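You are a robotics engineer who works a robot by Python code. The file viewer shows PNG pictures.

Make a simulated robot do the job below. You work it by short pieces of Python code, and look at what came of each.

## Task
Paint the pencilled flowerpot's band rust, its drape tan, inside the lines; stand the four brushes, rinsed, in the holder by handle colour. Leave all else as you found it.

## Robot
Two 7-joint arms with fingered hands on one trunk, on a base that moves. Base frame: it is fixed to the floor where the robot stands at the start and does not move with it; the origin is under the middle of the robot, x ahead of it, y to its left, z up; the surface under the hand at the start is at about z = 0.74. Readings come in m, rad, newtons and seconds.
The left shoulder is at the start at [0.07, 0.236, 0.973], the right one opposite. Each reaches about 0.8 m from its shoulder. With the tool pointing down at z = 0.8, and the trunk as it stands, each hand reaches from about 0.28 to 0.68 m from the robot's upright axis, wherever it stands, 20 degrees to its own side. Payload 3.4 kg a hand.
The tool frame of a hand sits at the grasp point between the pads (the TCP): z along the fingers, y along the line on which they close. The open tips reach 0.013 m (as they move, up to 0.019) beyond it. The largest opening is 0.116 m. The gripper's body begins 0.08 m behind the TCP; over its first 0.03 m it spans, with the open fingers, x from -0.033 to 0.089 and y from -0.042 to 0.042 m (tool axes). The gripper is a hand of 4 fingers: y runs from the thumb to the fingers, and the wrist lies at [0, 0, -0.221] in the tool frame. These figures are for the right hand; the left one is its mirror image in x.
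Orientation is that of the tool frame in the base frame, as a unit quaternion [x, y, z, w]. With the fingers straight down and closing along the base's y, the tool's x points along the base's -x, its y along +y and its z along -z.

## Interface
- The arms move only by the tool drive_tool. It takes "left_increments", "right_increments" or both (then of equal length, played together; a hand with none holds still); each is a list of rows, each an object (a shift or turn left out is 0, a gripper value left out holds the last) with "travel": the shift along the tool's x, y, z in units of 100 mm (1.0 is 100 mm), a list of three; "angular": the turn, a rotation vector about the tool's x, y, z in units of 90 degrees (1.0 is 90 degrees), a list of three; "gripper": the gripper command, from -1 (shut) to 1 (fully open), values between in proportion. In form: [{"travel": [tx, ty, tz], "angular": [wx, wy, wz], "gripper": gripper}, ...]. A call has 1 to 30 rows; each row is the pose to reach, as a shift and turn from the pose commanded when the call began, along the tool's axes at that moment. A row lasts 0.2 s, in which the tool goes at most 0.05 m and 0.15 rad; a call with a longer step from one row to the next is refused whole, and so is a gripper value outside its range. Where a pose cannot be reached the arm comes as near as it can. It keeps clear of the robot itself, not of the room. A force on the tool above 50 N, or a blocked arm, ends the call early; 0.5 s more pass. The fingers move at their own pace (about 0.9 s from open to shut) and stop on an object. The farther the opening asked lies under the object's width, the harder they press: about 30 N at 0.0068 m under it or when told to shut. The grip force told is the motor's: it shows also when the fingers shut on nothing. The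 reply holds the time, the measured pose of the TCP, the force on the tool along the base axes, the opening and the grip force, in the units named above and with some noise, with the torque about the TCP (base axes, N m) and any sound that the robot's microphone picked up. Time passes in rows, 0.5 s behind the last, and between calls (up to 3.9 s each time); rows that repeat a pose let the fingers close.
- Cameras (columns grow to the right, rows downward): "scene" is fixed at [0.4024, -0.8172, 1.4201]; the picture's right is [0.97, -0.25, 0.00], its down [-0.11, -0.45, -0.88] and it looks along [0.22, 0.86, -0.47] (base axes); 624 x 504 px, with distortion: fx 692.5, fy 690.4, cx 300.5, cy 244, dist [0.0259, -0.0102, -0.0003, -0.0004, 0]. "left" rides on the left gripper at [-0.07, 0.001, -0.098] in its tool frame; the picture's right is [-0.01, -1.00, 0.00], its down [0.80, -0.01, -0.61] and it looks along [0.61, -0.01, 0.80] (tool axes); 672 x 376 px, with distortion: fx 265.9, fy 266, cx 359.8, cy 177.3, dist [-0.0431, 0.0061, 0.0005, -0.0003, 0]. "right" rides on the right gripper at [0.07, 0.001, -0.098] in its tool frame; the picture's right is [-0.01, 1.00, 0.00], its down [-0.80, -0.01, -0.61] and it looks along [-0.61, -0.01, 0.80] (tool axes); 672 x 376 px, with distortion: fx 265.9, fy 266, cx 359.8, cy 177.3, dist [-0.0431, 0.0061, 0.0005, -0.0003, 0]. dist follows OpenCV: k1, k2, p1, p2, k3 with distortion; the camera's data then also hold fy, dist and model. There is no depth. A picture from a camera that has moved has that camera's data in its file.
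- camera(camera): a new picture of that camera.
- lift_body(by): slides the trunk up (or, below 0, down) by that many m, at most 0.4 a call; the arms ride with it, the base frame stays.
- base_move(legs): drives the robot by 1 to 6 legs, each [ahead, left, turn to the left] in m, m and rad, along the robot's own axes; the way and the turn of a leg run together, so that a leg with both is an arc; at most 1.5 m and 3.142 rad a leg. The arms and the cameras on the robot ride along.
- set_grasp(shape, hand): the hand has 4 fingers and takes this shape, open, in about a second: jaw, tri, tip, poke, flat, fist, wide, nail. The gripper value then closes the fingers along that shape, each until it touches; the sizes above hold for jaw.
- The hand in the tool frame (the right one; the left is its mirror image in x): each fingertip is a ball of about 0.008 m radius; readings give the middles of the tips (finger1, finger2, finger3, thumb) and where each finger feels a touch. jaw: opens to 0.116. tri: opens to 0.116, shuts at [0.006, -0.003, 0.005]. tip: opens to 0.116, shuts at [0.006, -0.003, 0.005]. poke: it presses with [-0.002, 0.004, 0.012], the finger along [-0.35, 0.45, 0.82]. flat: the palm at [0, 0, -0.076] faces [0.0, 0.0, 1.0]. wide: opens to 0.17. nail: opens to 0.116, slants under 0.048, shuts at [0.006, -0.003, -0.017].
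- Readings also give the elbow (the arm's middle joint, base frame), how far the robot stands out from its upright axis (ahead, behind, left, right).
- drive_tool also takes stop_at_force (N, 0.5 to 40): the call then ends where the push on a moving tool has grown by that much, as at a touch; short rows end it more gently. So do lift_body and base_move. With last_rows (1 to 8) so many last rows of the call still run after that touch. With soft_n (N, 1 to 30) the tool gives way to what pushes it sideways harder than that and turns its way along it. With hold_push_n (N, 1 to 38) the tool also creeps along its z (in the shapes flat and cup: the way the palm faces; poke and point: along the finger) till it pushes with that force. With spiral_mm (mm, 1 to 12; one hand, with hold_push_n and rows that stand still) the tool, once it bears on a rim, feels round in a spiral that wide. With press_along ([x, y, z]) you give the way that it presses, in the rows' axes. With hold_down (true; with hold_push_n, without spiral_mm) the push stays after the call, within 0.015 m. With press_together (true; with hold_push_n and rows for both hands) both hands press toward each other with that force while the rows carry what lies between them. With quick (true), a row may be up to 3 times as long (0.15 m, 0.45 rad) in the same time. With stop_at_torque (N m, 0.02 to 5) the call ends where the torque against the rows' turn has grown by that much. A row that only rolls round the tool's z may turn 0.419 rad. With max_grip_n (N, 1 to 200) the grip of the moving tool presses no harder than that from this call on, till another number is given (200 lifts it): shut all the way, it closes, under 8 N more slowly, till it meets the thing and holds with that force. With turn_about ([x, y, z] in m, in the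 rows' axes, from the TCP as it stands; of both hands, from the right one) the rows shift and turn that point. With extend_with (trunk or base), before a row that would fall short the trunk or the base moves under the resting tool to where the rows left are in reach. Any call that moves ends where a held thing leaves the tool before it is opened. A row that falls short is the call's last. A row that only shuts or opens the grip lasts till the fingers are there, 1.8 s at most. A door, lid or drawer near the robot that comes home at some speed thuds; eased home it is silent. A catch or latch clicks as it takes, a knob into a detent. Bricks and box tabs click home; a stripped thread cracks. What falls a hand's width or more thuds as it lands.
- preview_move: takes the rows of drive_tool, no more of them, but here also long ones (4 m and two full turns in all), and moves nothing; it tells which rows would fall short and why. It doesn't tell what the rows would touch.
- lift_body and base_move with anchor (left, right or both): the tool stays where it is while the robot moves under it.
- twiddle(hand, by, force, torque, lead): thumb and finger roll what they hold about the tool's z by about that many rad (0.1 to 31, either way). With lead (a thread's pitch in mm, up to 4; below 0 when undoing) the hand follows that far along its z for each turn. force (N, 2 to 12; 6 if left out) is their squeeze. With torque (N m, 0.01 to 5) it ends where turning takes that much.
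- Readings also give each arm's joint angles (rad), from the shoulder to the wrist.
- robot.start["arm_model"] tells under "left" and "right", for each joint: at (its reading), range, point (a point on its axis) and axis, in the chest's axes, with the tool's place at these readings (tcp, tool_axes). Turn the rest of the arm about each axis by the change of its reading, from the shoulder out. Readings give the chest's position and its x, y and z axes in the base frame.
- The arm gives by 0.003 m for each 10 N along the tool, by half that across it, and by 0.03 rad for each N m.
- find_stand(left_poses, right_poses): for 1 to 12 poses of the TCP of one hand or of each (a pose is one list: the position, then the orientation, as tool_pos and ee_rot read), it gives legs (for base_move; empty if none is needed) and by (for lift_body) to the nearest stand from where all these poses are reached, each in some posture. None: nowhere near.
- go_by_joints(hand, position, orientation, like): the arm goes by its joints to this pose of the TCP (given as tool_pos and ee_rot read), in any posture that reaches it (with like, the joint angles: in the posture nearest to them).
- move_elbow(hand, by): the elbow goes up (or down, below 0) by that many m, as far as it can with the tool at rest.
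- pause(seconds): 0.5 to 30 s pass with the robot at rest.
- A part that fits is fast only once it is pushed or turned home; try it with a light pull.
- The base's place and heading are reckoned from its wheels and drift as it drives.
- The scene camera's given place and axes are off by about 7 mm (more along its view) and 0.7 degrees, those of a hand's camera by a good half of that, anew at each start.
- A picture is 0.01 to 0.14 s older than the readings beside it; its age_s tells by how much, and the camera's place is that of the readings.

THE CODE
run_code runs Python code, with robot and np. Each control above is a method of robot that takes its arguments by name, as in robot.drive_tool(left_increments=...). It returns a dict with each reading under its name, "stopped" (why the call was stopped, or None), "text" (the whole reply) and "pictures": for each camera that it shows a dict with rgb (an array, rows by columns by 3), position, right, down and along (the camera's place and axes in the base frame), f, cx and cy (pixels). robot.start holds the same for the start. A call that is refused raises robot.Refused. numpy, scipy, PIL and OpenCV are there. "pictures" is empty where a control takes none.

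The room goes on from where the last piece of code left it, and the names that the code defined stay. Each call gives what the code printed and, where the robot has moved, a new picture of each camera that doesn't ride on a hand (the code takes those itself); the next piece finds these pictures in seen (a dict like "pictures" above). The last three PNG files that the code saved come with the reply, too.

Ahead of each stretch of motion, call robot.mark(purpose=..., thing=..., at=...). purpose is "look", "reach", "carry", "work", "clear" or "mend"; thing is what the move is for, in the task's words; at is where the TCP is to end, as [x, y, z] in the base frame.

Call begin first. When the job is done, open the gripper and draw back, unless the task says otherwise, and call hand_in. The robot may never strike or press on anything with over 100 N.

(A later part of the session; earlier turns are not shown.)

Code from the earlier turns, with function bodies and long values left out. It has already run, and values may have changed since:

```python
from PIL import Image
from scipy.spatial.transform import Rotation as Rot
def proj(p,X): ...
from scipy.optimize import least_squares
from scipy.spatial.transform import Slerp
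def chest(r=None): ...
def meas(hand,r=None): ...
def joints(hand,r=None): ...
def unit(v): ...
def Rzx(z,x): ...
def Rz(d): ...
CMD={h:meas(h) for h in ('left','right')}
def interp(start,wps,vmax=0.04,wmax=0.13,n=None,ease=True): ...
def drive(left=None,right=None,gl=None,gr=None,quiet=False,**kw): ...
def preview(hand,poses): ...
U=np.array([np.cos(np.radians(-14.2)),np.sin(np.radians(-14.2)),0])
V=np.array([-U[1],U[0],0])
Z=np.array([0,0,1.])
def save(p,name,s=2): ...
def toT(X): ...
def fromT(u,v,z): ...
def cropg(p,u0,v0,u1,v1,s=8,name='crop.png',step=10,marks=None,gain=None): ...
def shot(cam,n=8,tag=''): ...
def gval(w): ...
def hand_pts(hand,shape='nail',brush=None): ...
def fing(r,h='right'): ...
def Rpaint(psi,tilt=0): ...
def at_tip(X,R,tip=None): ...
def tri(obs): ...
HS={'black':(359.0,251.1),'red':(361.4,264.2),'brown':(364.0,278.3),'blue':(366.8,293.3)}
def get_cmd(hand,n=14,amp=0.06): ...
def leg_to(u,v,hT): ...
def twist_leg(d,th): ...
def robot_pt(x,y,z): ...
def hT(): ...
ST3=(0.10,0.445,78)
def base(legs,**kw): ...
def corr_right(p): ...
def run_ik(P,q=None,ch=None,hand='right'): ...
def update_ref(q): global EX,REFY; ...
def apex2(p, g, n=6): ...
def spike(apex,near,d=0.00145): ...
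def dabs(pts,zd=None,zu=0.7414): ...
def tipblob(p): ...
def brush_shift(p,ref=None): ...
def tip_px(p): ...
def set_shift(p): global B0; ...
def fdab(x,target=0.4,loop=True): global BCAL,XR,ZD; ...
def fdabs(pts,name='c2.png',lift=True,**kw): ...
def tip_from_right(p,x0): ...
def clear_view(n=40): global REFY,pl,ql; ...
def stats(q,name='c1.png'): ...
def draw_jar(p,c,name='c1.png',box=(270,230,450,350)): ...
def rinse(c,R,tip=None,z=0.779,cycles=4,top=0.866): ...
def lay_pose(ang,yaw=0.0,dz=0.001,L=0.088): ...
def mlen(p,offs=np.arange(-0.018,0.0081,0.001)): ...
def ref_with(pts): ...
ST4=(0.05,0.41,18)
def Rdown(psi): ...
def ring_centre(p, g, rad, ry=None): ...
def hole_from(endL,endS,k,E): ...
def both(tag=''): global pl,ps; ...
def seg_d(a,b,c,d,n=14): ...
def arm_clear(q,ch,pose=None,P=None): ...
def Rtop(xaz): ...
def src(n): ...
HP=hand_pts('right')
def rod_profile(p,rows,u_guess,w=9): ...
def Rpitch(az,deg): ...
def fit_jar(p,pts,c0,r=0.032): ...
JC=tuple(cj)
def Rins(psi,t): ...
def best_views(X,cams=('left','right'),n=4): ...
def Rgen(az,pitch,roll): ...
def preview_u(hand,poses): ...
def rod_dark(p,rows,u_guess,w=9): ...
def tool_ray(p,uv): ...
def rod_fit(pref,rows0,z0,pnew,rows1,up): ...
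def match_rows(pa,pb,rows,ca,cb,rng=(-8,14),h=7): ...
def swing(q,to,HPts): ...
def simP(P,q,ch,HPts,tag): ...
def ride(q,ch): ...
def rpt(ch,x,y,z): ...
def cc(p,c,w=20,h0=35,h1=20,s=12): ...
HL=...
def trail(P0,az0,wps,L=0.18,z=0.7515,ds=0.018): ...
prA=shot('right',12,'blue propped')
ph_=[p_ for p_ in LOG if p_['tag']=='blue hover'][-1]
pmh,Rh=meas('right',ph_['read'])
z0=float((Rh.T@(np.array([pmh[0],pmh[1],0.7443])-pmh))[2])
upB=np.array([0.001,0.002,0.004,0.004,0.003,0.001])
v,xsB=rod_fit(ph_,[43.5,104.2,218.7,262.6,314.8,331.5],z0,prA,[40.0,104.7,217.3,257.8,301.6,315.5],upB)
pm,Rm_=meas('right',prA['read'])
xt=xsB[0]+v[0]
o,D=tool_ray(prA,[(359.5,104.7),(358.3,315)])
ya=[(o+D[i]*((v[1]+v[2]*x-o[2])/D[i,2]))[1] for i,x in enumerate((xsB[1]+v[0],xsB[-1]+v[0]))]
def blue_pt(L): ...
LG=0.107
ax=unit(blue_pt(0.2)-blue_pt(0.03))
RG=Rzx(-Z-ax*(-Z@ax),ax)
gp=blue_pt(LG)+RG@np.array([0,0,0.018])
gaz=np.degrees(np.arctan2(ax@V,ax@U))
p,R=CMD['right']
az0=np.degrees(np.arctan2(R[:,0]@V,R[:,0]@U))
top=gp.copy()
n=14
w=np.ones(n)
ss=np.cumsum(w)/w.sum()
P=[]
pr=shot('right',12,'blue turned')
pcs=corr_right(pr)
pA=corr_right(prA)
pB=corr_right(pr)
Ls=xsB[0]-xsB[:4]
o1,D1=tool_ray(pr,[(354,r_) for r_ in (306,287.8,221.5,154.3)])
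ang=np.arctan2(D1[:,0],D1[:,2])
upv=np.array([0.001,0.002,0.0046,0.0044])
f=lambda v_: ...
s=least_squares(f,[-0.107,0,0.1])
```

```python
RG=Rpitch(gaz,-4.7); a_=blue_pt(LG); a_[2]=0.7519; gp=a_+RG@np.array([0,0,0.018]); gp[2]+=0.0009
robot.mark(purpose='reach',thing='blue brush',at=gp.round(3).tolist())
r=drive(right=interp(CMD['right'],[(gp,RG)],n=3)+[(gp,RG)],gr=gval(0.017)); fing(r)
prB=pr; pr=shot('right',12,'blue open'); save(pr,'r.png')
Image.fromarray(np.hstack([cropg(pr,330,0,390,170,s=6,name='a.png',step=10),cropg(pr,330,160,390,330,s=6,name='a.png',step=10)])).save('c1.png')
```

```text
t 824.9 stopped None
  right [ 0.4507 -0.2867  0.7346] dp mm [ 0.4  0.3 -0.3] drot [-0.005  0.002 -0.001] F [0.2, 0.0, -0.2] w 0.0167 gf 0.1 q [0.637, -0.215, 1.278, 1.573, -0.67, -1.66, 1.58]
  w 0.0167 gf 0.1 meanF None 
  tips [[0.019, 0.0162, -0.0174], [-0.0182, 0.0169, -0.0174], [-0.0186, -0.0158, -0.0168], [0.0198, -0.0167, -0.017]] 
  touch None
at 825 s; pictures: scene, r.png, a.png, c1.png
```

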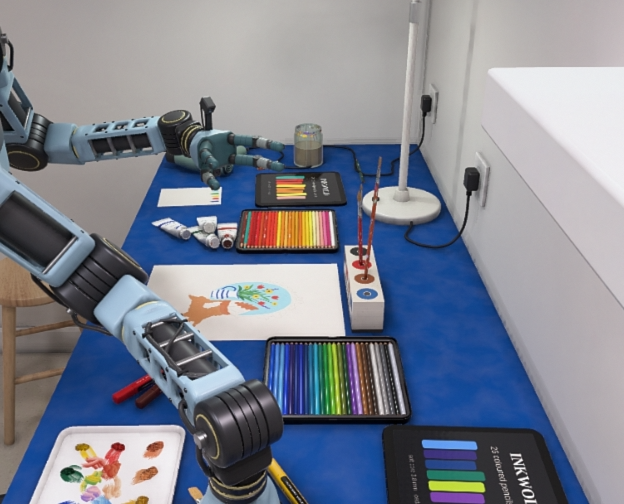

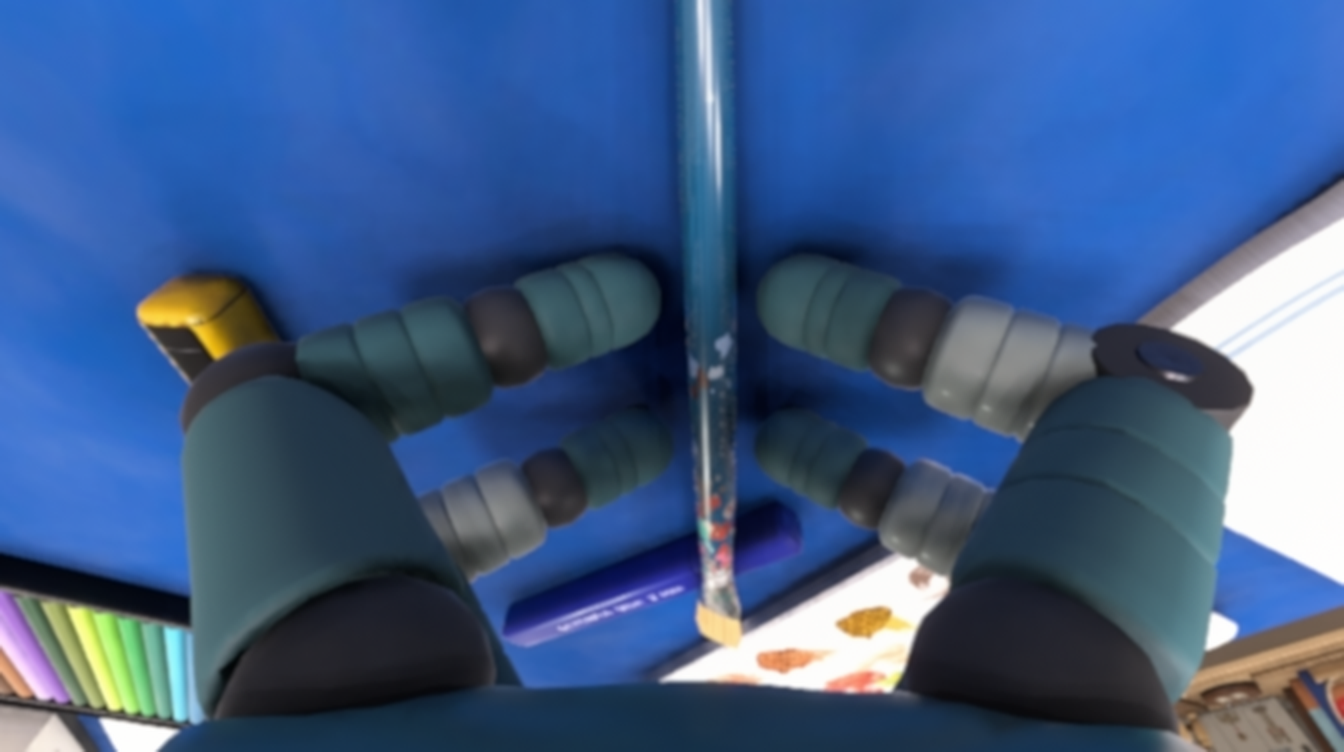

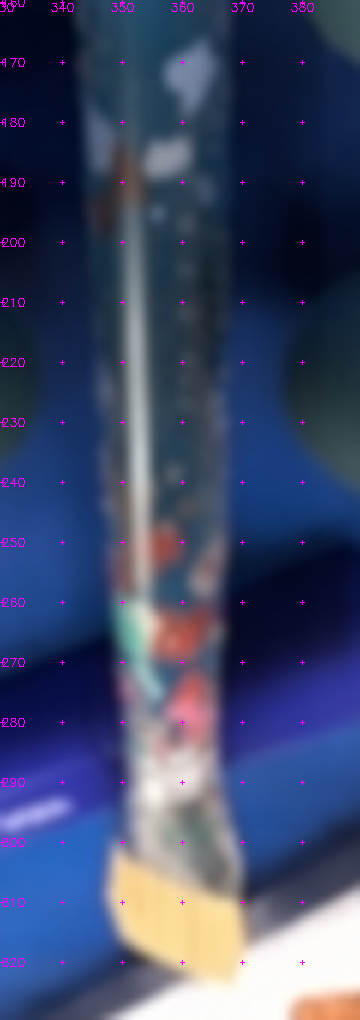

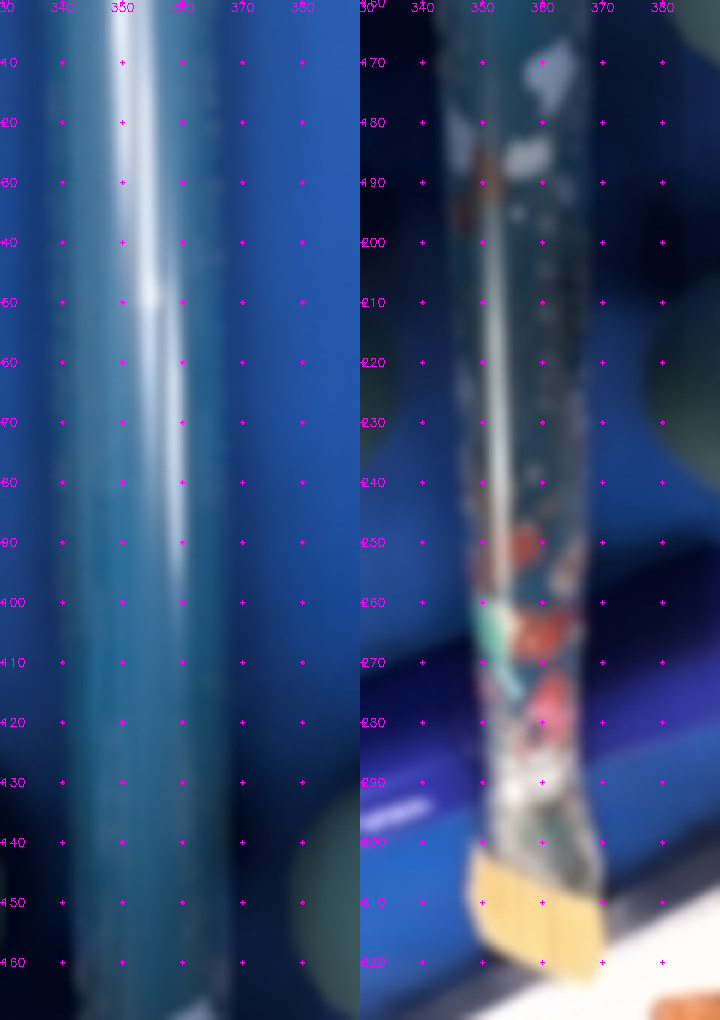

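```python
def single(p,rows):
    o1,D1=tool_ray(p,[(354,r_) for r_ in rows]); ang=np.arctan2(D1[:,0],D1[:,2])
    f=lambda v_:(np.arctan2(v_[0]+Ls*0.998-o1[0],v_[1]+v_[2]*(v_[0]+Ls)-upv-o1[2])-ang)*266
    s=least_squares(f,[-0.107,-0.018,0.0]); print(np.round(s.x,4),np.round(s.fun,2)); return s.x
single(pr,(320.8,305.8,249.8,186.0))
p,R=CMD['right']
r=drive(right=[(p-Z*0.0009,R)]*4,gr=[gval(0.017),-1,-1,-1],max_grip_n=5); fing(r)
prU=shot('right',10,'blue regrip'); cropg(prU,325,115,385,260,s=7,name='c1.png',step=0)
```

```text
[-0.1079 -0.0183 -0.0145] [ 0.49 -0.64  0.21 -0.05]
t 826.3 stopped None
  right [ 0.4518 -0.2869  0.7333] dp mm [ 1.5  0.1 -0.7] drot [-0.005  0.002 -0.001] F [0.3, 0.4, -0.5] w 0.0062 gf 5.3 q [0.637, -0.215, 1.278, 1.569, -0.67, -1.656, 1.581]
  w 0.0062 gf 5.3 meanF [-0.24, -0.28, 0.09] 
  tips [[0.0188, 0.0098, -0.0178], [-0.0192, 0.0112, -0.0172], [-0.019, -0.0107, -0.0181], [0.0187, -0.0111, -0.0182]] 
  touch [[0.0178, 0.0034, -0.0181], [-0.0193, 0.005, -0.0182], [-0.0186, -0.0046, -0.0178], [0.0181, -0.0053, -0.0182]]
at 826 s; pictures: scene, c1.png
```

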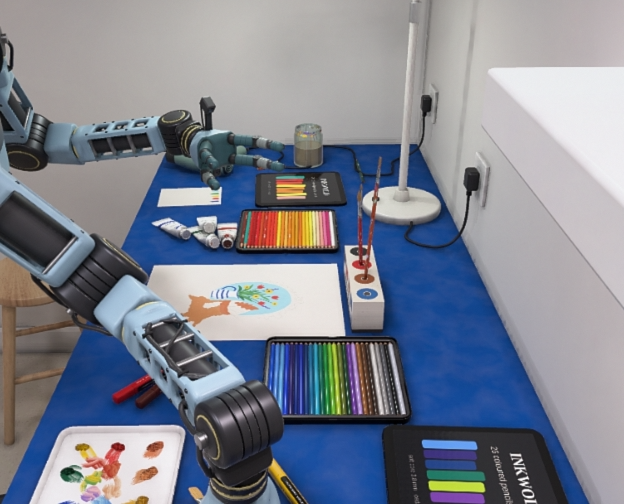

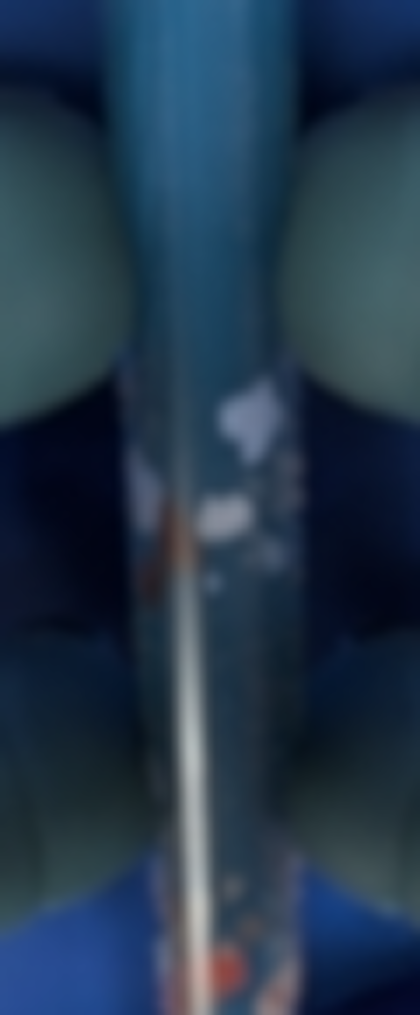

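```python
TIPU=np.array([-0.108,0,-0.018]); HEND=np.array([0.104,0,-0.018]); HU=hand_pts('right',brush=(-0.108,0.104,-0.018))
st=CMD['right']; ch=chest()
CP=(robot_pt(0.48,-0.18,0.96),Rpaint(hT()+38,15)); Ro=Slerp([0,1],Rot.from_matrix([st[1],CP[1]]))
PA=interp(st,[(st[0]+Z*0.025,st[1]),(st[0]*0.65+CP[0]*0.35+Z*0.02,Ro(0.45).as_matrix()),CP],wmax=0.145)
q=simP(PA,joints('right'),ch,HU,'carry'); w_,ch3,po=swing(q,ST3,HU); pv=preview('right',PA); print(w_,pv[:150],[round(float(toT(p+R@TIPU)[2]),3) for p,R in PA])
RJ=Rpaint(87,8); hv=at_tip(fromT(*JC,0.866),RJ,TIPU)
robot.mark(purpose='carry',thing='blue brush',at=hv[0].round(3).tolist())
if pv.startswith('every') and min(w_.values())>0.035:
    r=drive(right=PA,gr=-1); fing(r); tc=r.get('right_touch')
    if not r['stopped'] and tc and all(tc) and max(abs(x[2]+0.0182) for x in tc)<0.003:
        r=base([twist_leg(*leg_to(*ST3))]); fing(r); CMD['right']=get_cmd('right')[:2]
        P=interp(CMD['right'],[(hv[0]+fromT(-0.07,-0.03,0.008),RJ),hv],wmax=0.145); pv=preview('right',P+[at_tip(fromT(*JC,0.772),RJ,TIPU)]); print(len(P),pv[:30])
        if pv.startswith('every') and not r['stopped']:
            r=drive(right=P,gr=-1); fing(r)
            pr=shot('right',10,'jar hover blue'); draw_jar(pr,JC,box=(280,230,440,350))
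            ps=shot('scene',8); cropg(ps,280,85,340,175,s=10,name='c2.png',step=10)
```

```text
carry 17 [-0.12 -0.32  0.43  2.23  0.94 -1.38  0.48] mg 0.02 e 0.0000 dq 0.20 {'red': 0.287, 'brown': 0.246, 'black': 0.34, 'pole': 0.669} elb [0.15 0.06 0.92]
{'red': 0.046, 'brown': 0.057, 'black': 0.056, 'pole': 0.253} every row is in reach
right fingertips at the last pose, as now bent (base frame): [[0.571, -0.019, 0.981], [0.564, -0.025, 0.945], [0.551, -0.009, 0. [0.781, 0.789, 0.792, 0.794, 0.795, 0.796, 0.796, 0.797, 0.801, 0.806, 0.812, 0.818, 0.826, 0.834, 0.844, 0.854, 0.86]
t 831.3 stopped None
  right [ 0.5729 -0.0018  0.9575] dp mm [-0.9  1.8 -2.5] drot [-0.004  0.002 -0.008] F [0.1, -0.1, 0.6] w 0.006 gf 5.1 q [-0.351, 0.555, 0.079, 2.238, 1.192, -0.639, 0.942]
  w 0.006 gf 5.1 meanF None 
  tips [[0.0188, 0.0098, -0.0178], [-0.0192, 0.0112, -0.0172], [-0.019, -0.0107, -0.0181], [0.0187, -0.0111, -0.0182]] 
  touch [[0.0181, 0.0042, -0.0178], [-0.0192, 0.0052, -0.0178], [-0.018, -0.0041, -0.0186], [0.0185, -0.0055, -0.0181]]
t 834.4 stopped None
  left [0.3504 0.8759 0.9951] dp mm [ 5.2 -1.3  0.2] drot [-0.002  0.001 -0.001] F [0.1, 0.5, 0.4] w 0.1157 gf 0.1 q [0.049, 0.641, -0.264, 1.916, 2.028, -0.749, 0.253]
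  right [0.5862 0.7503 0.958 ] dp mm [ 4.3 -5.4 -2. ] drot [-0.006 -0.003 -0.011] F [0.1, 0.6, 0.2] w 0.0058 gf 4.9 q [-0.353, 0.557, 0.082, 2.239, 1.196, -0.639, 0.941]
robot T [0.0984 0.4462 0.    ] heading 77.3972448029298 [0.2053, 0.4078, 1.1894]
  w 0.0058 gf 4.9 meanF None 
  tips [[0.0185, 0.01, -0.0164], [-0.0192, 0.0112, -0.0172], [-0.019, -0.0107, -0.0181], [0.0187, -0.0111, -0.0182]] 
  touch [[0.0183, 0.0045, -0.018], [-0.019, 0.0048, -0.0192], [-0.0178, -0.0043, -0.019], [0.0187, -0.0039, -0.0167]]
10 every row is in reach
right fi
t 837.0 stopped None
  right [0.8835 0.9029 0.9703] dp mm [ 1.7  3.1 -0.1] drot [-0.001  0.001  0.003] F [0.6, -0.7, 0.3] w 0.0066 gf 4.8 q [0.595, 0.45, -0.066, 1.051, 1.389, -0.414, 0.583]
  w 0.0066 gf 4.8 meanF None 
  tips [[0.0195, 0.0101, -0.0172], [-0.0192, 0.0112, -0.0172], [-0.019, -0.0107, -0.0181], [0.0183, -0.0101, -0.0189]] 
  touch [[0.0179, 0.004, -0.0177], [-0.019, 0.0045, -0.018], [-0.0176, -0.004, -0.0197], [0.0189, -0.0056, -0.0181]]
at 837 s; pictures: scene, c1.png, c2.png
```

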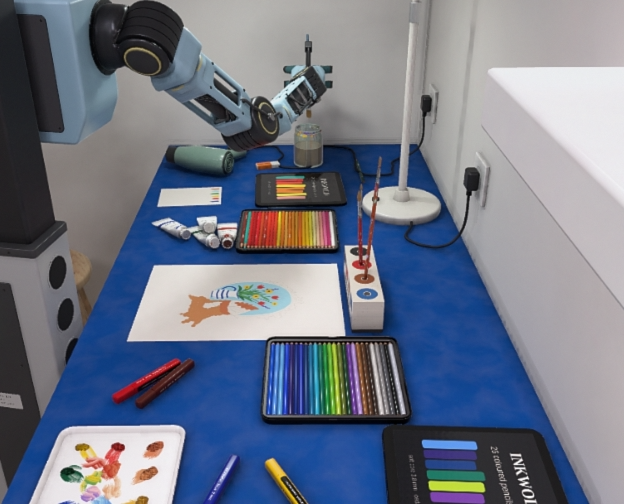

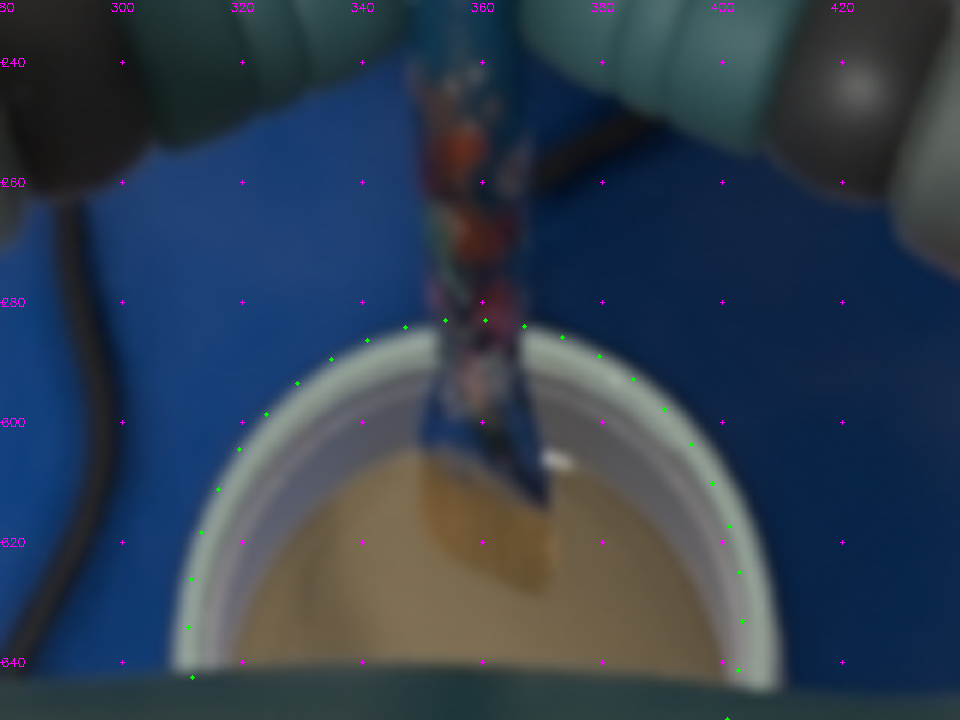

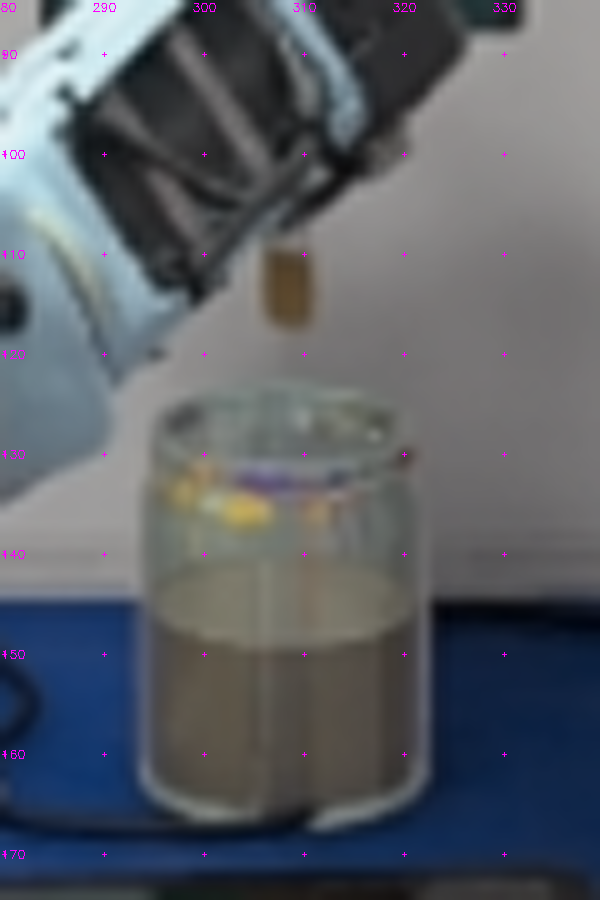

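```python
TIPU=np.array([-0.108,0,-0.021]); c_=np.array(JC)+np.array([0.0,-0.006])
robot.mark(purpose='work',thing='blue brush, rinsed in the jar',at=at_tip(fromT(*c_,0.772),RJ,TIPU)[0].round(3).tolist())
P=rinse(c_,RJ,TIPU,z=0.772,cycles=4,top=0.866); print(len(P),run_ik(P),min(p[2] for p,R in P))
k_=len(P)-5
r=drive(right=P[:k_],gr=-1); fing(r); pr=shot('right',6,'blue in jar'); save(pr,'r.png')
r=drive(right=P[k_:],gr=-1); fing(r)
pr=shot('right',10,'after rinse blue'); cropg(pr,320,270,400,345,s=8,name='c1.png',step=10); ps=shot('scene',12); cropg(ps,280,85,340,175,s=10,name='c2.png',step=0)
```

```text
34 (array([ 0.5799,  0.3944,  0.0236,  1.0636,  1.3081, -0.4543,  0.5712]), 0.46, np.float64(0.0), np.float64(0.21)) 0.8760263163039282
t 843.4 stopped None
  right [0.8808 0.8977 0.8761] dp mm [-0.4  0.9  0.1] drot [-0.001  0.001  0.003] F [-0.5, 1.0, -0.5] w 0.0059 gf 5.2 q [0.672, 0.264, 0.22, 0.642, 1.737, -0.522, -0.197]
  w 0.0059 gf 5.2 meanF None 
  tips [[0.0195, 0.0101, -0.0172], [-0.0192, 0.0112, -0.0172], [-0.019, -0.0107, -0.0181], [0.0188, -0.0111, -0.0179]] 
  touch [[0.019, 0.0033, -0.0177], [-0.019, 0.0054, -0.0197], [-0.0175, -0.0044, -0.0187], [0.0187, -0.0053, -0.0184]]
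t 844.9 stopped None
  right [0.8822 0.8979 0.9674] dp mm [ 1.   1.1 -2.6] drot [-0.003  0.001  0.001] F [0.0, 0.1, -0.3] w 0.0058 gf 5.0 q [0.579, 0.464, -0.08, 1.068, 1.391, -0.4, 0.604]
  w 0.0058 gf 5.0 meanF None 
  tips [[0.0195, 0.0101, -0.0172], [-0.0192, 0.0112, -0.0172], [-0.019, -0.0107, -0.0181], [0.0196, -0.0095, -0.0181]] 
  touch [[0.0183, 0.0045, -0.0181], [-0.0188, 0.005, -0.0173], [-0.0185, -0.0039, -0.0189], [0.0188, -0.0035, -0.0179]]
at 845 s; pictures: scene, r.png, c1.png, c2.png
```

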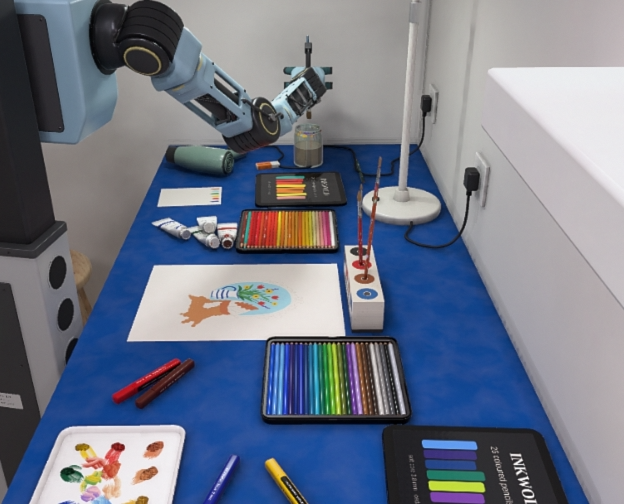

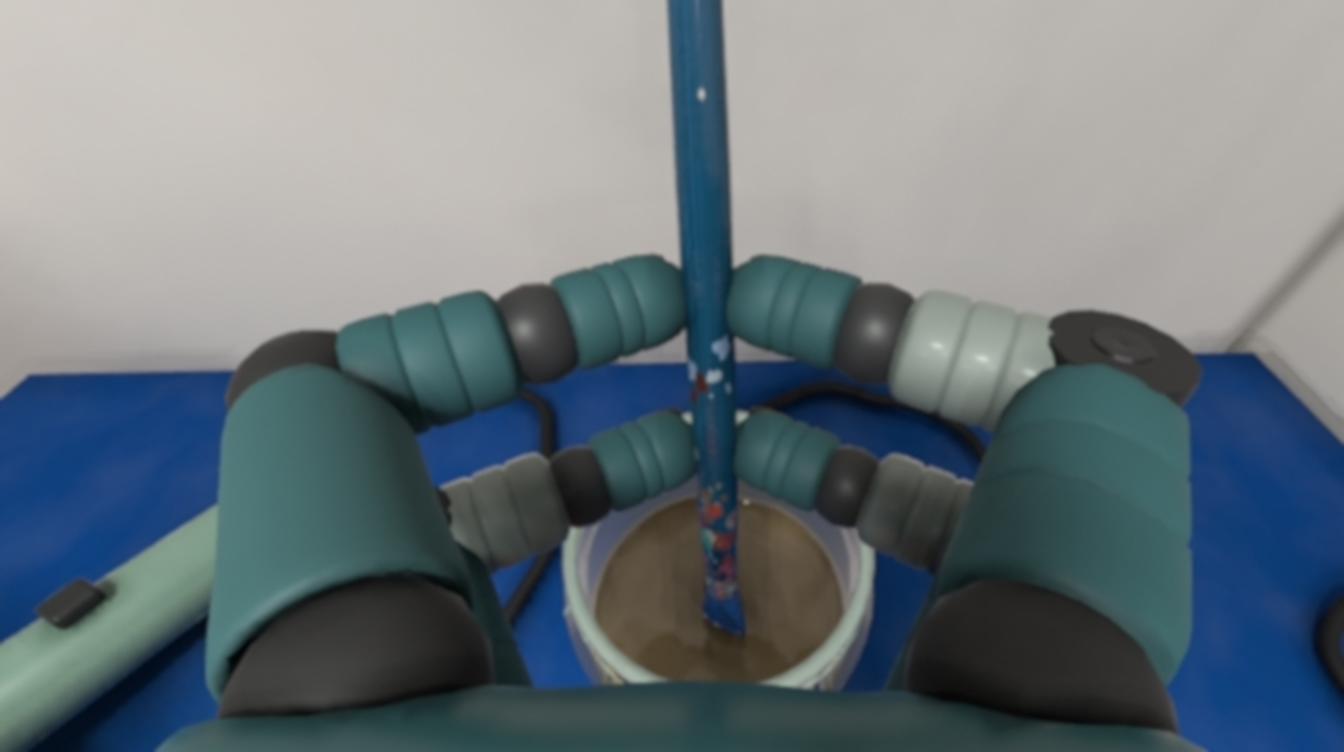

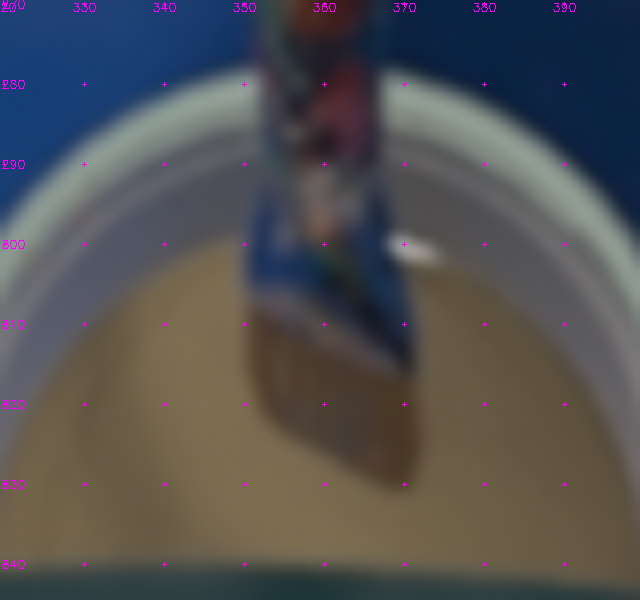

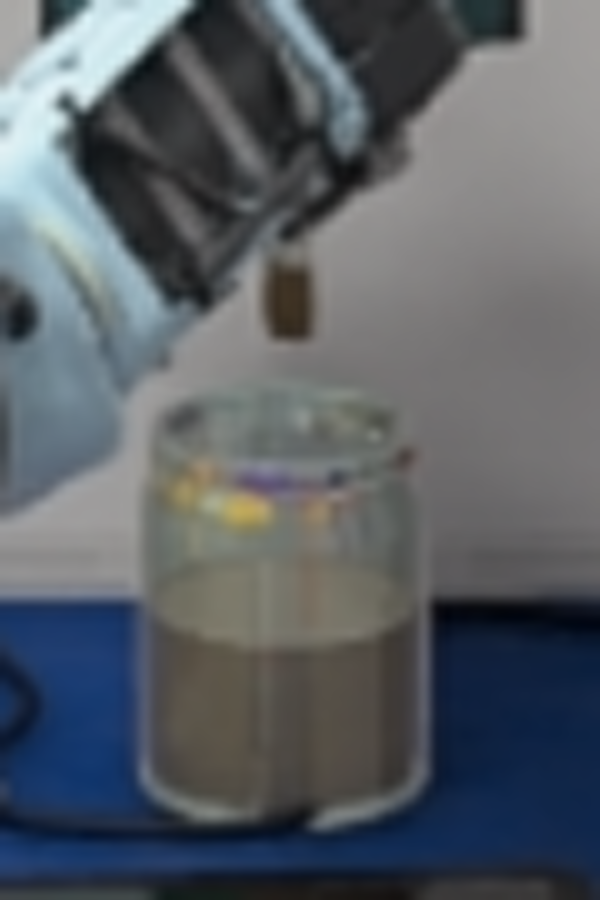

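```python
st=CMD['right']; ch=chest(); cand=[]
for (x,y,z,yaw,mz,mp,myaw) in [(0.52,-0.215,1.0,-10,1.04,8,78),(0.51,-0.19,1.02,-15,1.05,8,75),(0.50,-0.17,1.0,-22,1.03,8,72)]:
    CP2=(robot_pt(x,y,z),Rdown(hT()+yaw)); m_=st[0]*0.45+CP2[0]*0.55; m_[2]=mz
    P=interp(st,[(m_,Rpaint(myaw,mp)@Rz(-90)),CP2],wmax=0.145); q=simP(P,joints('right'),ch,HU,'roll'); w_,ch4,po=swing(q,ST4,HU); pv=preview_u('right',P); print(w_,np.round(toT(po[0]),2),pv[:22])
    RI=Rins(18,-1); h1=at_tip(fromT(0.70,0.296,0.812),RI,HEND)
    q2=simP(interp(po,[(h1[0]+fromT(-0.025,-0.008,0.028),RI),h1,(h1[0]-Z*0.055,RI)]),q,ch4,HU,'  insert')
    if pv.startswith('every') and min(w_.values())>0.04: cand.append((q2[1],P))
sel=max(cand,key=lambda c:c[0])[1]; print([c[0] for c in cand])
robot.mark(purpose='carry',thing='blue brush',at=(h1[0]-Z*0.055).round(3).tolist())
r=drive(right=sel,gr=-1); fing(r)
if not r['stopped']:
    r=base([twist_leg(*leg_to(*ST4))]); fing(r); CMD['right']=get_cmd('right')[:2]
pl=shot('left',12,'holder blue'); ps=shot('scene',12,'holder blue'); pr=shot('right',6,'holder blue'); save(pl,'l.png')
pm,Rm_=meas('right'); E=pm+Rm_@HEND; eL=proj(pl,E); eS=proj(ps,E); tS=proj(ps,pm+Rm_@np.array([-0.108,0,-0.018])); print(eL,eS,tS)
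Image.fromarray(np.hstack([cc(pl,eL),cc(ps,eS),cc(ps,tS,h0=15,h1=40)])).save('c1.png')
```

```text
roll 23 [ 0.03  0.68 -0.66  2.22 -0.91 -1.06 -0.21] mg 0.29 e 0.0000 dq 0.20 {'red': 0.127, 'brown': 0.15, 'black': 0.123, 'pole': 0.151} elb [0.51 0.45 0.97]
{'red': 0.087, 'brown': 0.098, 'black': 0.09, 'pole': 0.257} [0.61 0.37 1.  ] every row is in reach

  insert 7 [ 0.12  0.73 -0.6   1.52 -1.45 -0.51  0.65] mg 0.32 e 0.0000 dq 0.22 {'red': 0.043, 'brown': 0.022, 'black': 0.096, 'pole': 0.425} elb [0.29 0.06 0.98]
roll 23 [ 0.17  0.6  -0.81  2.24 -0.93 -1.29 -0.29] mg 0.27 e 0.0000 dq 0.24 {'red': 0.15, 'brown': 0.177, 'black': 0.138, 'pole': 0.152} elb [0.5  0.49 0.96]
{'red': 0.111, 'brown': 0.12, 'black': 0.112, 'pole': 0.279} [0.59 0.39 1.02] every row is in reach

  insert 8 [ 0.18  0.79 -0.72  1.52 -1.39 -0.58  0.68] mg 0.29 e 0.0000 dq 0.19 {'red': 0.043, 'brown': 0.022, 'black': 0.096, 'pole': 0.413} elb [0.3  0.05 0.99]
roll 23 [ 0.14  0.41 -0.86  2.12 -1.12 -1.38 -0.31] mg 0.35 e 0.0000 dq 0.26 {'red': 0.189, 'brown': 0.214, 'black': 0.172, 'pole': 0.153} elb [0.45 0.49 0.94]
{'red': 0.127, 'brown': 0.141, 'black': 0.129, 'pole': 0.299} [0.58 0.41 1.  ] every row is in reach

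  insert 8 [ 0.16  0.77 -0.68  1.52 -1.41 -0.56  0.67] mg 0.38 e 0.0000 dq 0.20 {'red': 0.043, 'brown': 0.022, 'black': 0.096, 'pole': 0.403} elb [0.3  0.05 0.99]
[np.float64(0.7286917578132528), np.float64(0.7902794817818941), np.float64(0.7720460094742057)]
t 850.1 stopped None
  right [0.6038 0.7785 1.0179] dp mm [-0.6  0.6 -2.1] drot [ 0.    -0.     0.004] F [0.6, -0.9, 0.3] w 0.0058 gf 4.8 q [0.239, 0.658, -0.881, 2.243, -0.902, -1.347, -0.246]
  w 0.0058 gf 4.8 meanF None 
  tips [[0.0195, 0.0101, -0.0172], [-0.0192, 0.0112, -0.0172], [-0.019, -0.0107, -0.0181], [0.0196, -0.0095, -0.0181]] 
  touch [[0.0184, 0.0048, -0.0182], [-0.0193, 0.005, -0.0177], [-0.018, -0.0041, -0.0192], [0.0185, -0.004, -0.0185]]
t 853.3 stopped None
  left [0.6256 0.5144 0.9954] dp mm [3.3 1.6 0.5] drot [-0.001  0.001  0.007] F [0.0, -0.5, 0.4] w 0.1157 gf 0.0 q [0.051, 0.641, -0.264, 1.915, 2.026, -0.749, 0.255]
  right [0.679  0.2486 1.0194] dp mm [ 2.4  7.9 -0.6] drot [ 0.001 -0.     0.007] F [0.5, -0.6, -0.1] w 0.0058 gf 5.1 q [0.239, 0.66, -0.881, 2.244, -0.901, -1.347, -0.244]
robot T [0.0527 0.4069 0.    ] heading 19.64309905374282 [0.1538, 0.3824, 1.1895]
  w 0.0058 gf 5.1 meanF None 
  tips [[0.0195, 0.0101, -0.0172], [-0.0192, 0.0112, -0.0172], [-0.019, -0.0107, -0.0181], [0.0196, -0.0095, -0.0181]] 
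  touch [[0.0182, 0.0051, -0.0181], [-0.0201, 0.0054, -0.0169], [-0.0171, -0.004, -0.0187], [0.0191, -0.0042, -0.018]]
[431.7337 112.1807] [293.9222 206.2051] [293.3425  85.9172]
at 853 s; pictures: scene, l.png, a.png, c1.png
```

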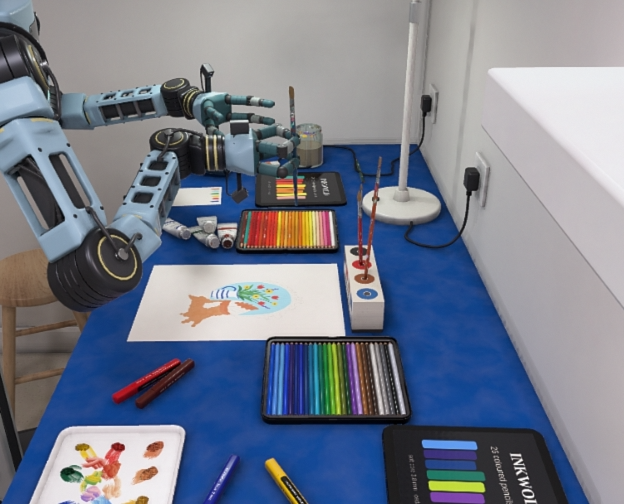

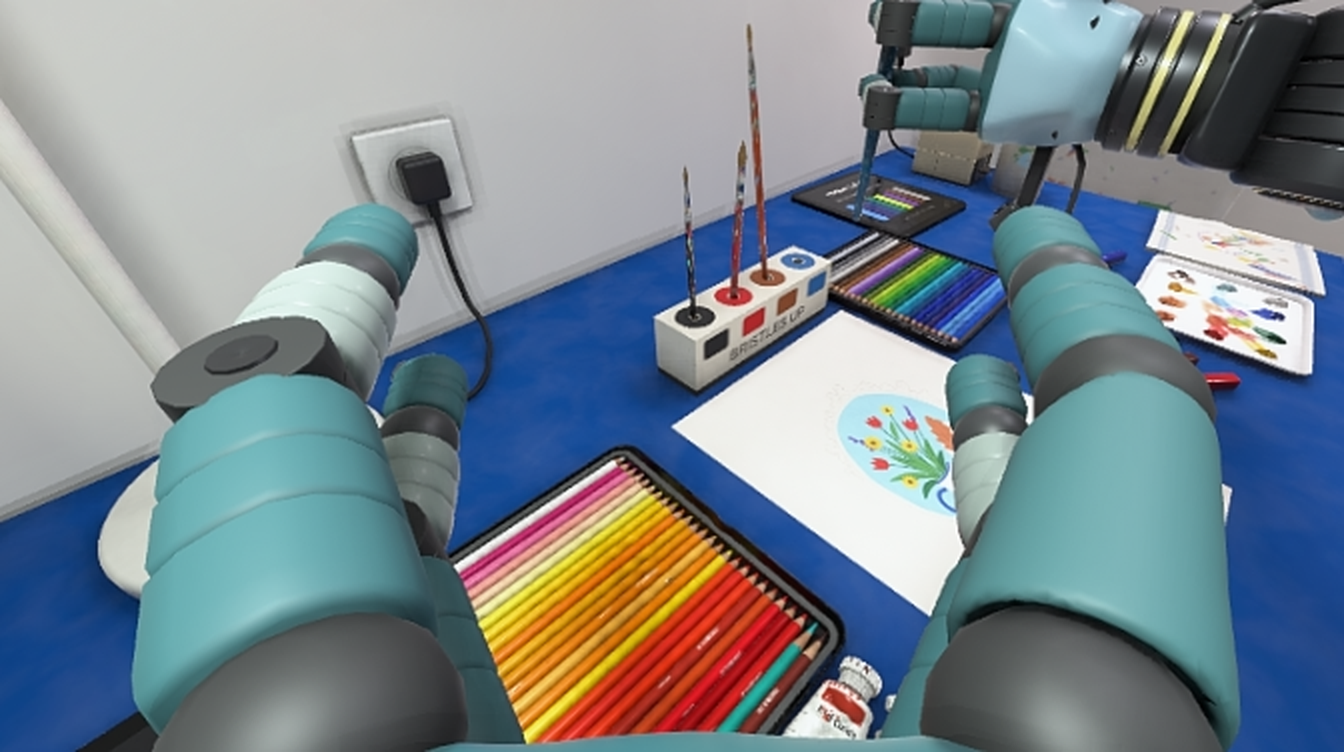

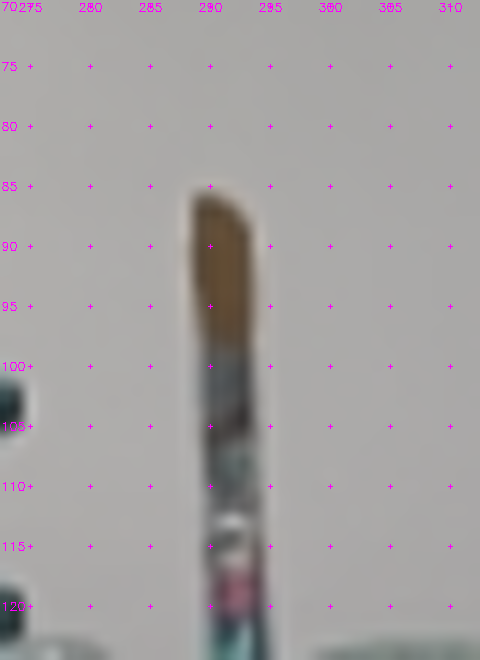

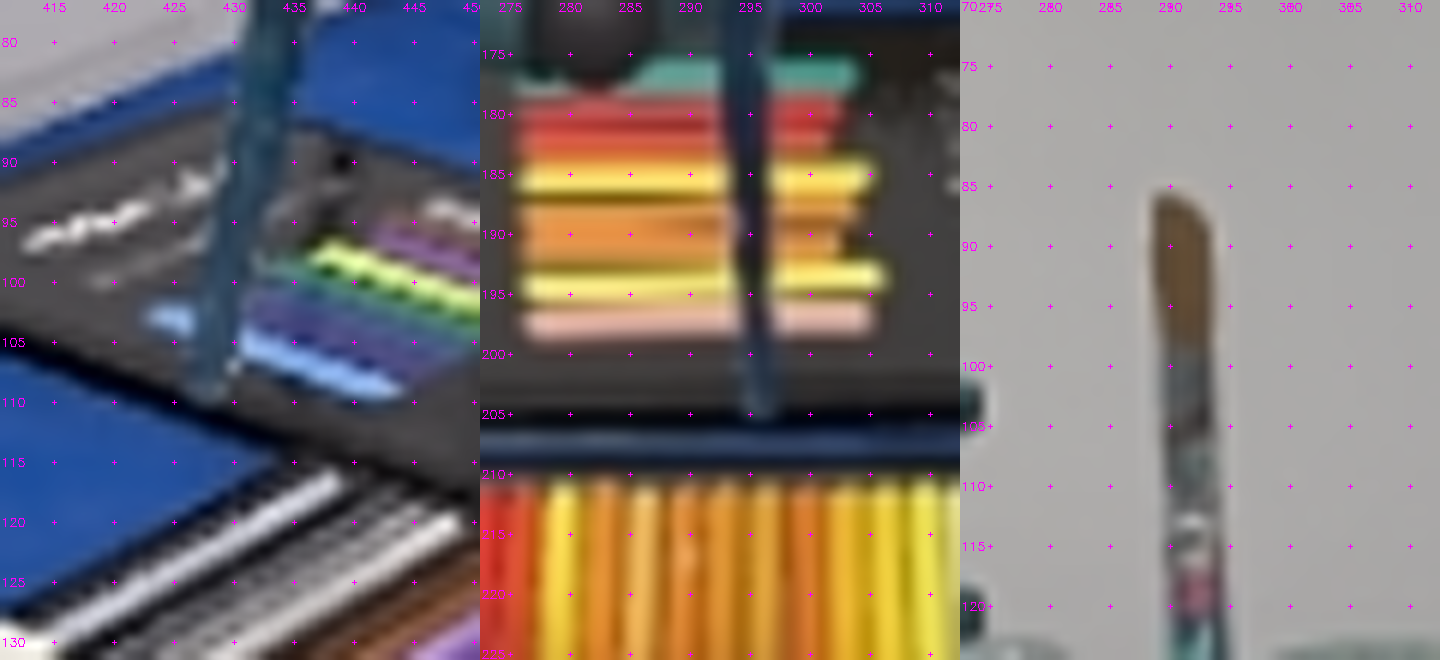

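```python
HL['blue']=ring_centre(pl,(399,130.3),9.3,4.8); print(HL['blue'])
X,e=tri([(pl,(427.7,110.2)),(ps,(296.0,205.7))]); print('end tri',toT(X),e,'in tool',Rm_.T@(X-pm))
Xh,e=tri([(pl,HL['blue']),(ps,HS['blue'])]); print('hole tri',toT(Xh),e)
HEND=np.array([0.104,-0.0025,-0.0147]); offs=X-(pm+Rm_@HEND); print('offset',toT(offs))
tgt=Xh-offs*np.array([1,1,0]); tgt[2]=0.812; print(toT(tgt))
RI=Rins(18,-2.2); hov=at_tip(tgt,RI,HEND)
P=interp(CMD['right'],[(hov[0]+fromT(-0.03,-0.008,0.03),RI),hov],vmax=0.036)
q=simP(P+[(hov[0]-Z*0.056,RI)],joints('right'),chest(),HU,'ins'); pv=preview('right',P+[(hov[0]-Z*0.056,RI)]); print(pv[:30], 'low',(hov[0][2]-0.056+HP[:,:3]@RI[2]-HP[:,3]).min().round(3))
cropg(pl,380,112,420,150,s=20,name='c2.png',step=10,marks=[HL['blue']])
if pv.startswith('every'):
    r=drive(right=P,gr=-1); fing(r); KEY='blue'; both('blue hover2')
    pm,Rm_=meas('right'); E=pm+Rm_@HEND; print('E',toT(E),proj(pl,E),proj(ps,E))
```

```text
[398.4521 130.1487]
end tri [0.584  0.4076 0.9164] [array([0.7, 0.6]), array([ 0.6, -0.4])] in tool [ 0.103   0.001  -0.0132]
hole tri [0.7031 0.2996 0.8032] [array([0.3, 0.2]), array([ 0.4, -0.3])]
offset [0.0012 0.0036 0.001 ]
[0.7019 0.296  0.812 ]
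ins 8 [ 0.2   0.88 -0.81  1.58 -1.27 -0.66  0.65] mg 0.28 e 0.0000 dq 0.24 {'red': 0.041, 'brown': 0.02, 'black': 0.094, 'pole': 0.402} elb [0.32 0.04 1.01]
every row is in reach
right fi low 0.772
t 855.3 stopped None
  right [0.7699 0.1152 0.9151] dp mm [-1.6 -3.3 -0.3] drot [ 0.003 -0.003 -0.003] F [0.6, 0.2, 0.1] w 0.0065 gf 5.0 q [0.168, 0.998, -0.721, 1.782, -1.047, -0.663, 0.463]
  w 0.0065 gf 5.0 meanF None 
  tips [[0.0195, 0.0101, -0.0172], [-0.0192, 0.0112, -0.0172], [-0.019, -0.0107, -0.0181], [0.0189, -0.0107, -0.0185]] 
  touch [[0.018, 0.004, -0.0177], [-0.0192, 0.0048, -0.0187], [-0.0188, -0.0048, -0.0192], [0.0188, -0.005, -0.0184]]
E [0.7013 0.2928 0.8117] [402.0683 126.1298] [366.7293 290.8575]
at 855 s; pictures: scene, c2.png, c1.png
```

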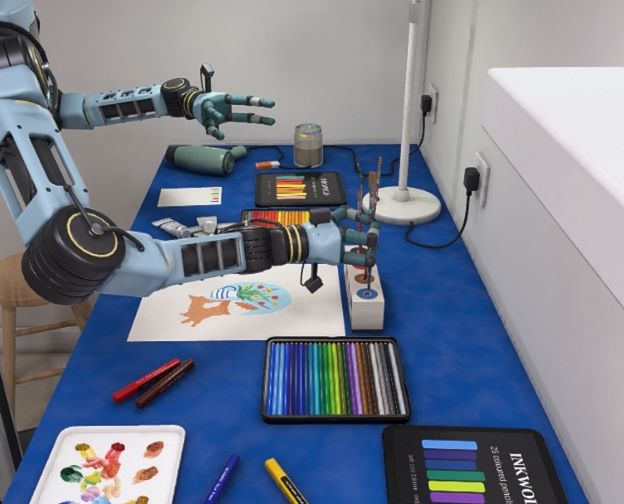

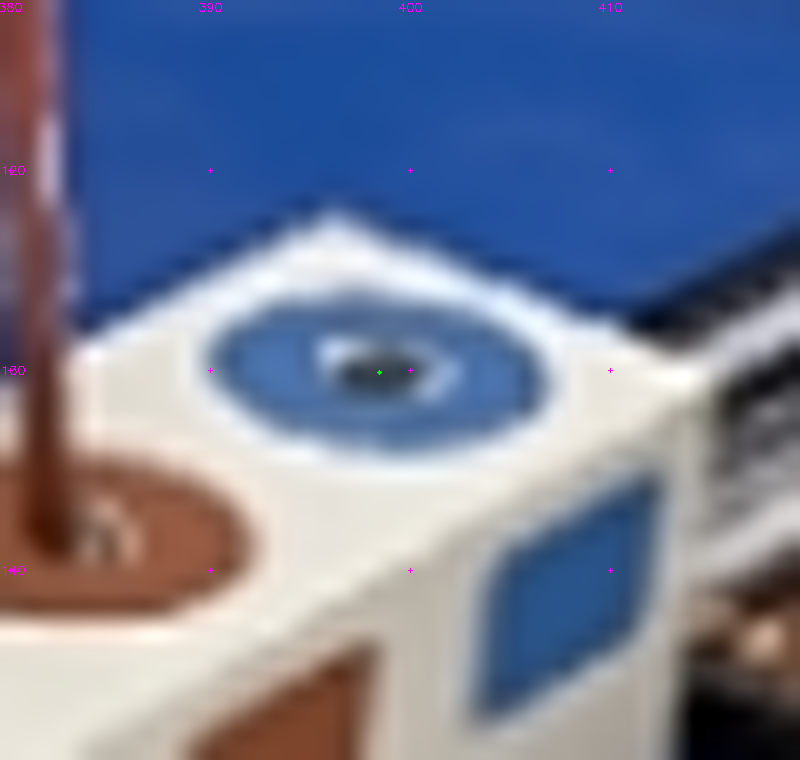

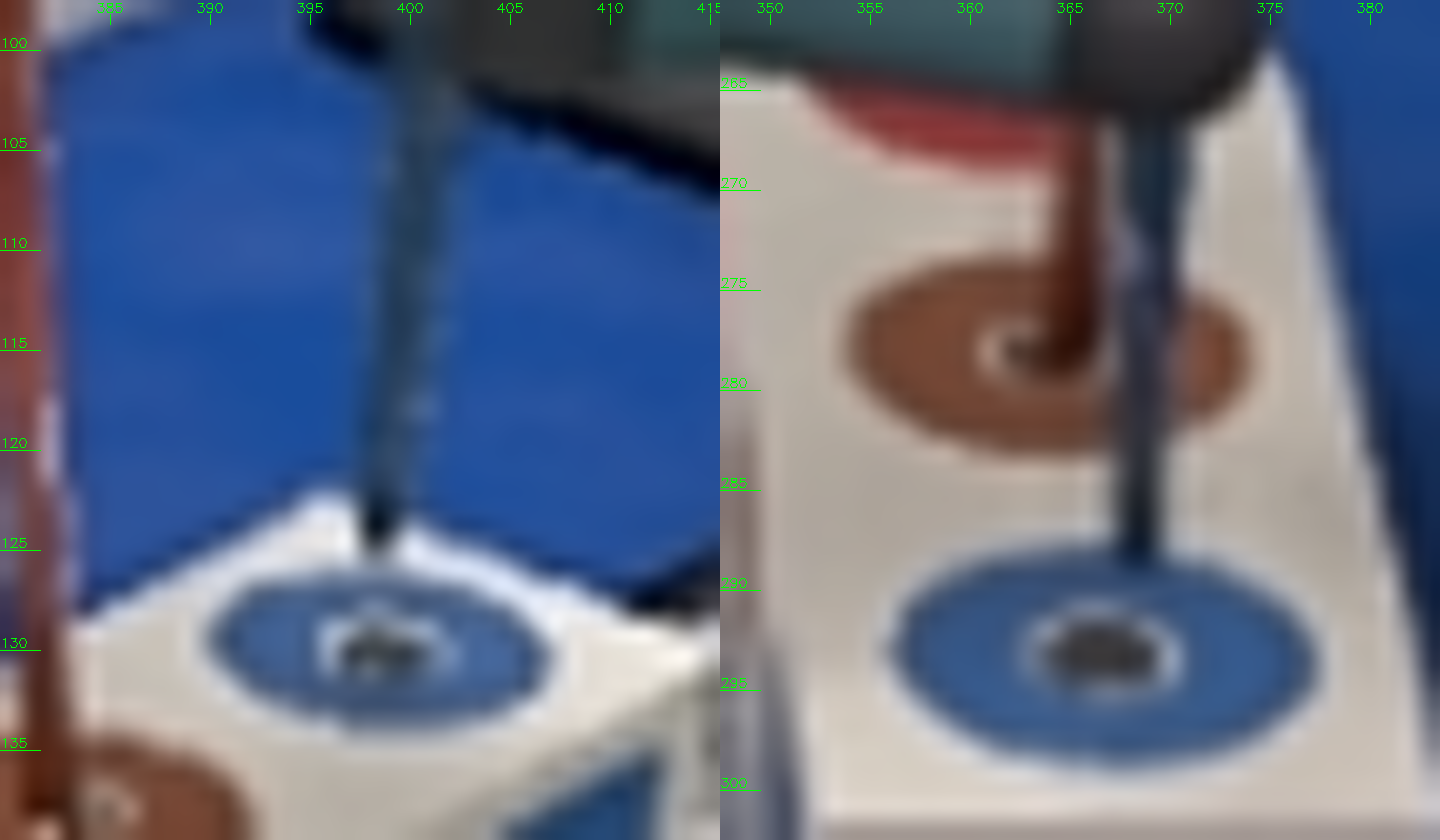

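```python
Xe,e=tri([(pl,(398.4,125.2)),(ps,(368.4,289.2))]); Xh,e2=tri([(pl,(398.5,130.2)),(ps,HS['blue'])]); dlt=Xh-Xe; print(toT(dlt),e,e2)
pc_,R=CMD['right']; pm,_=meas('right'); err=pm-pc_; print('tracking',toT(err))
tg=pm+dlt*np.array([1,1,0]); tg[2]=pc_[2]
p=tg-0.4*err*np.array([1,1,0])
r=drive(right=[(p-Z*0.003,R),(p-Z*0.005,R)],gr=-1); both('blue hover3')
print('now off',toT(meas('right')[0]-tg))
```

```text
[-0.0025  0.002  -0.0097] [array([0.6, 0.5]), array([ 0.8, -0.5])] [array([0.4, 0.3]), array([ 0.5, -0.4])]
tracking [-0.0008 -0.0036 -0.0003]
t 856.1 stopped None
  right [0.7685 0.118  0.911 ] dp mm [-0.1 -1.   0.6] drot [ 0.003 -0.002 -0.003] F [-0.8, -0.3, 0.0] w 0.0065 gf 4.7 q [0.162, 0.991, -0.724, 1.78, -1.058, -0.67, 0.466]
now off [ 0.0004  0.0004 -0.0044]
at 856 s; pictures: scene, c1.png
```

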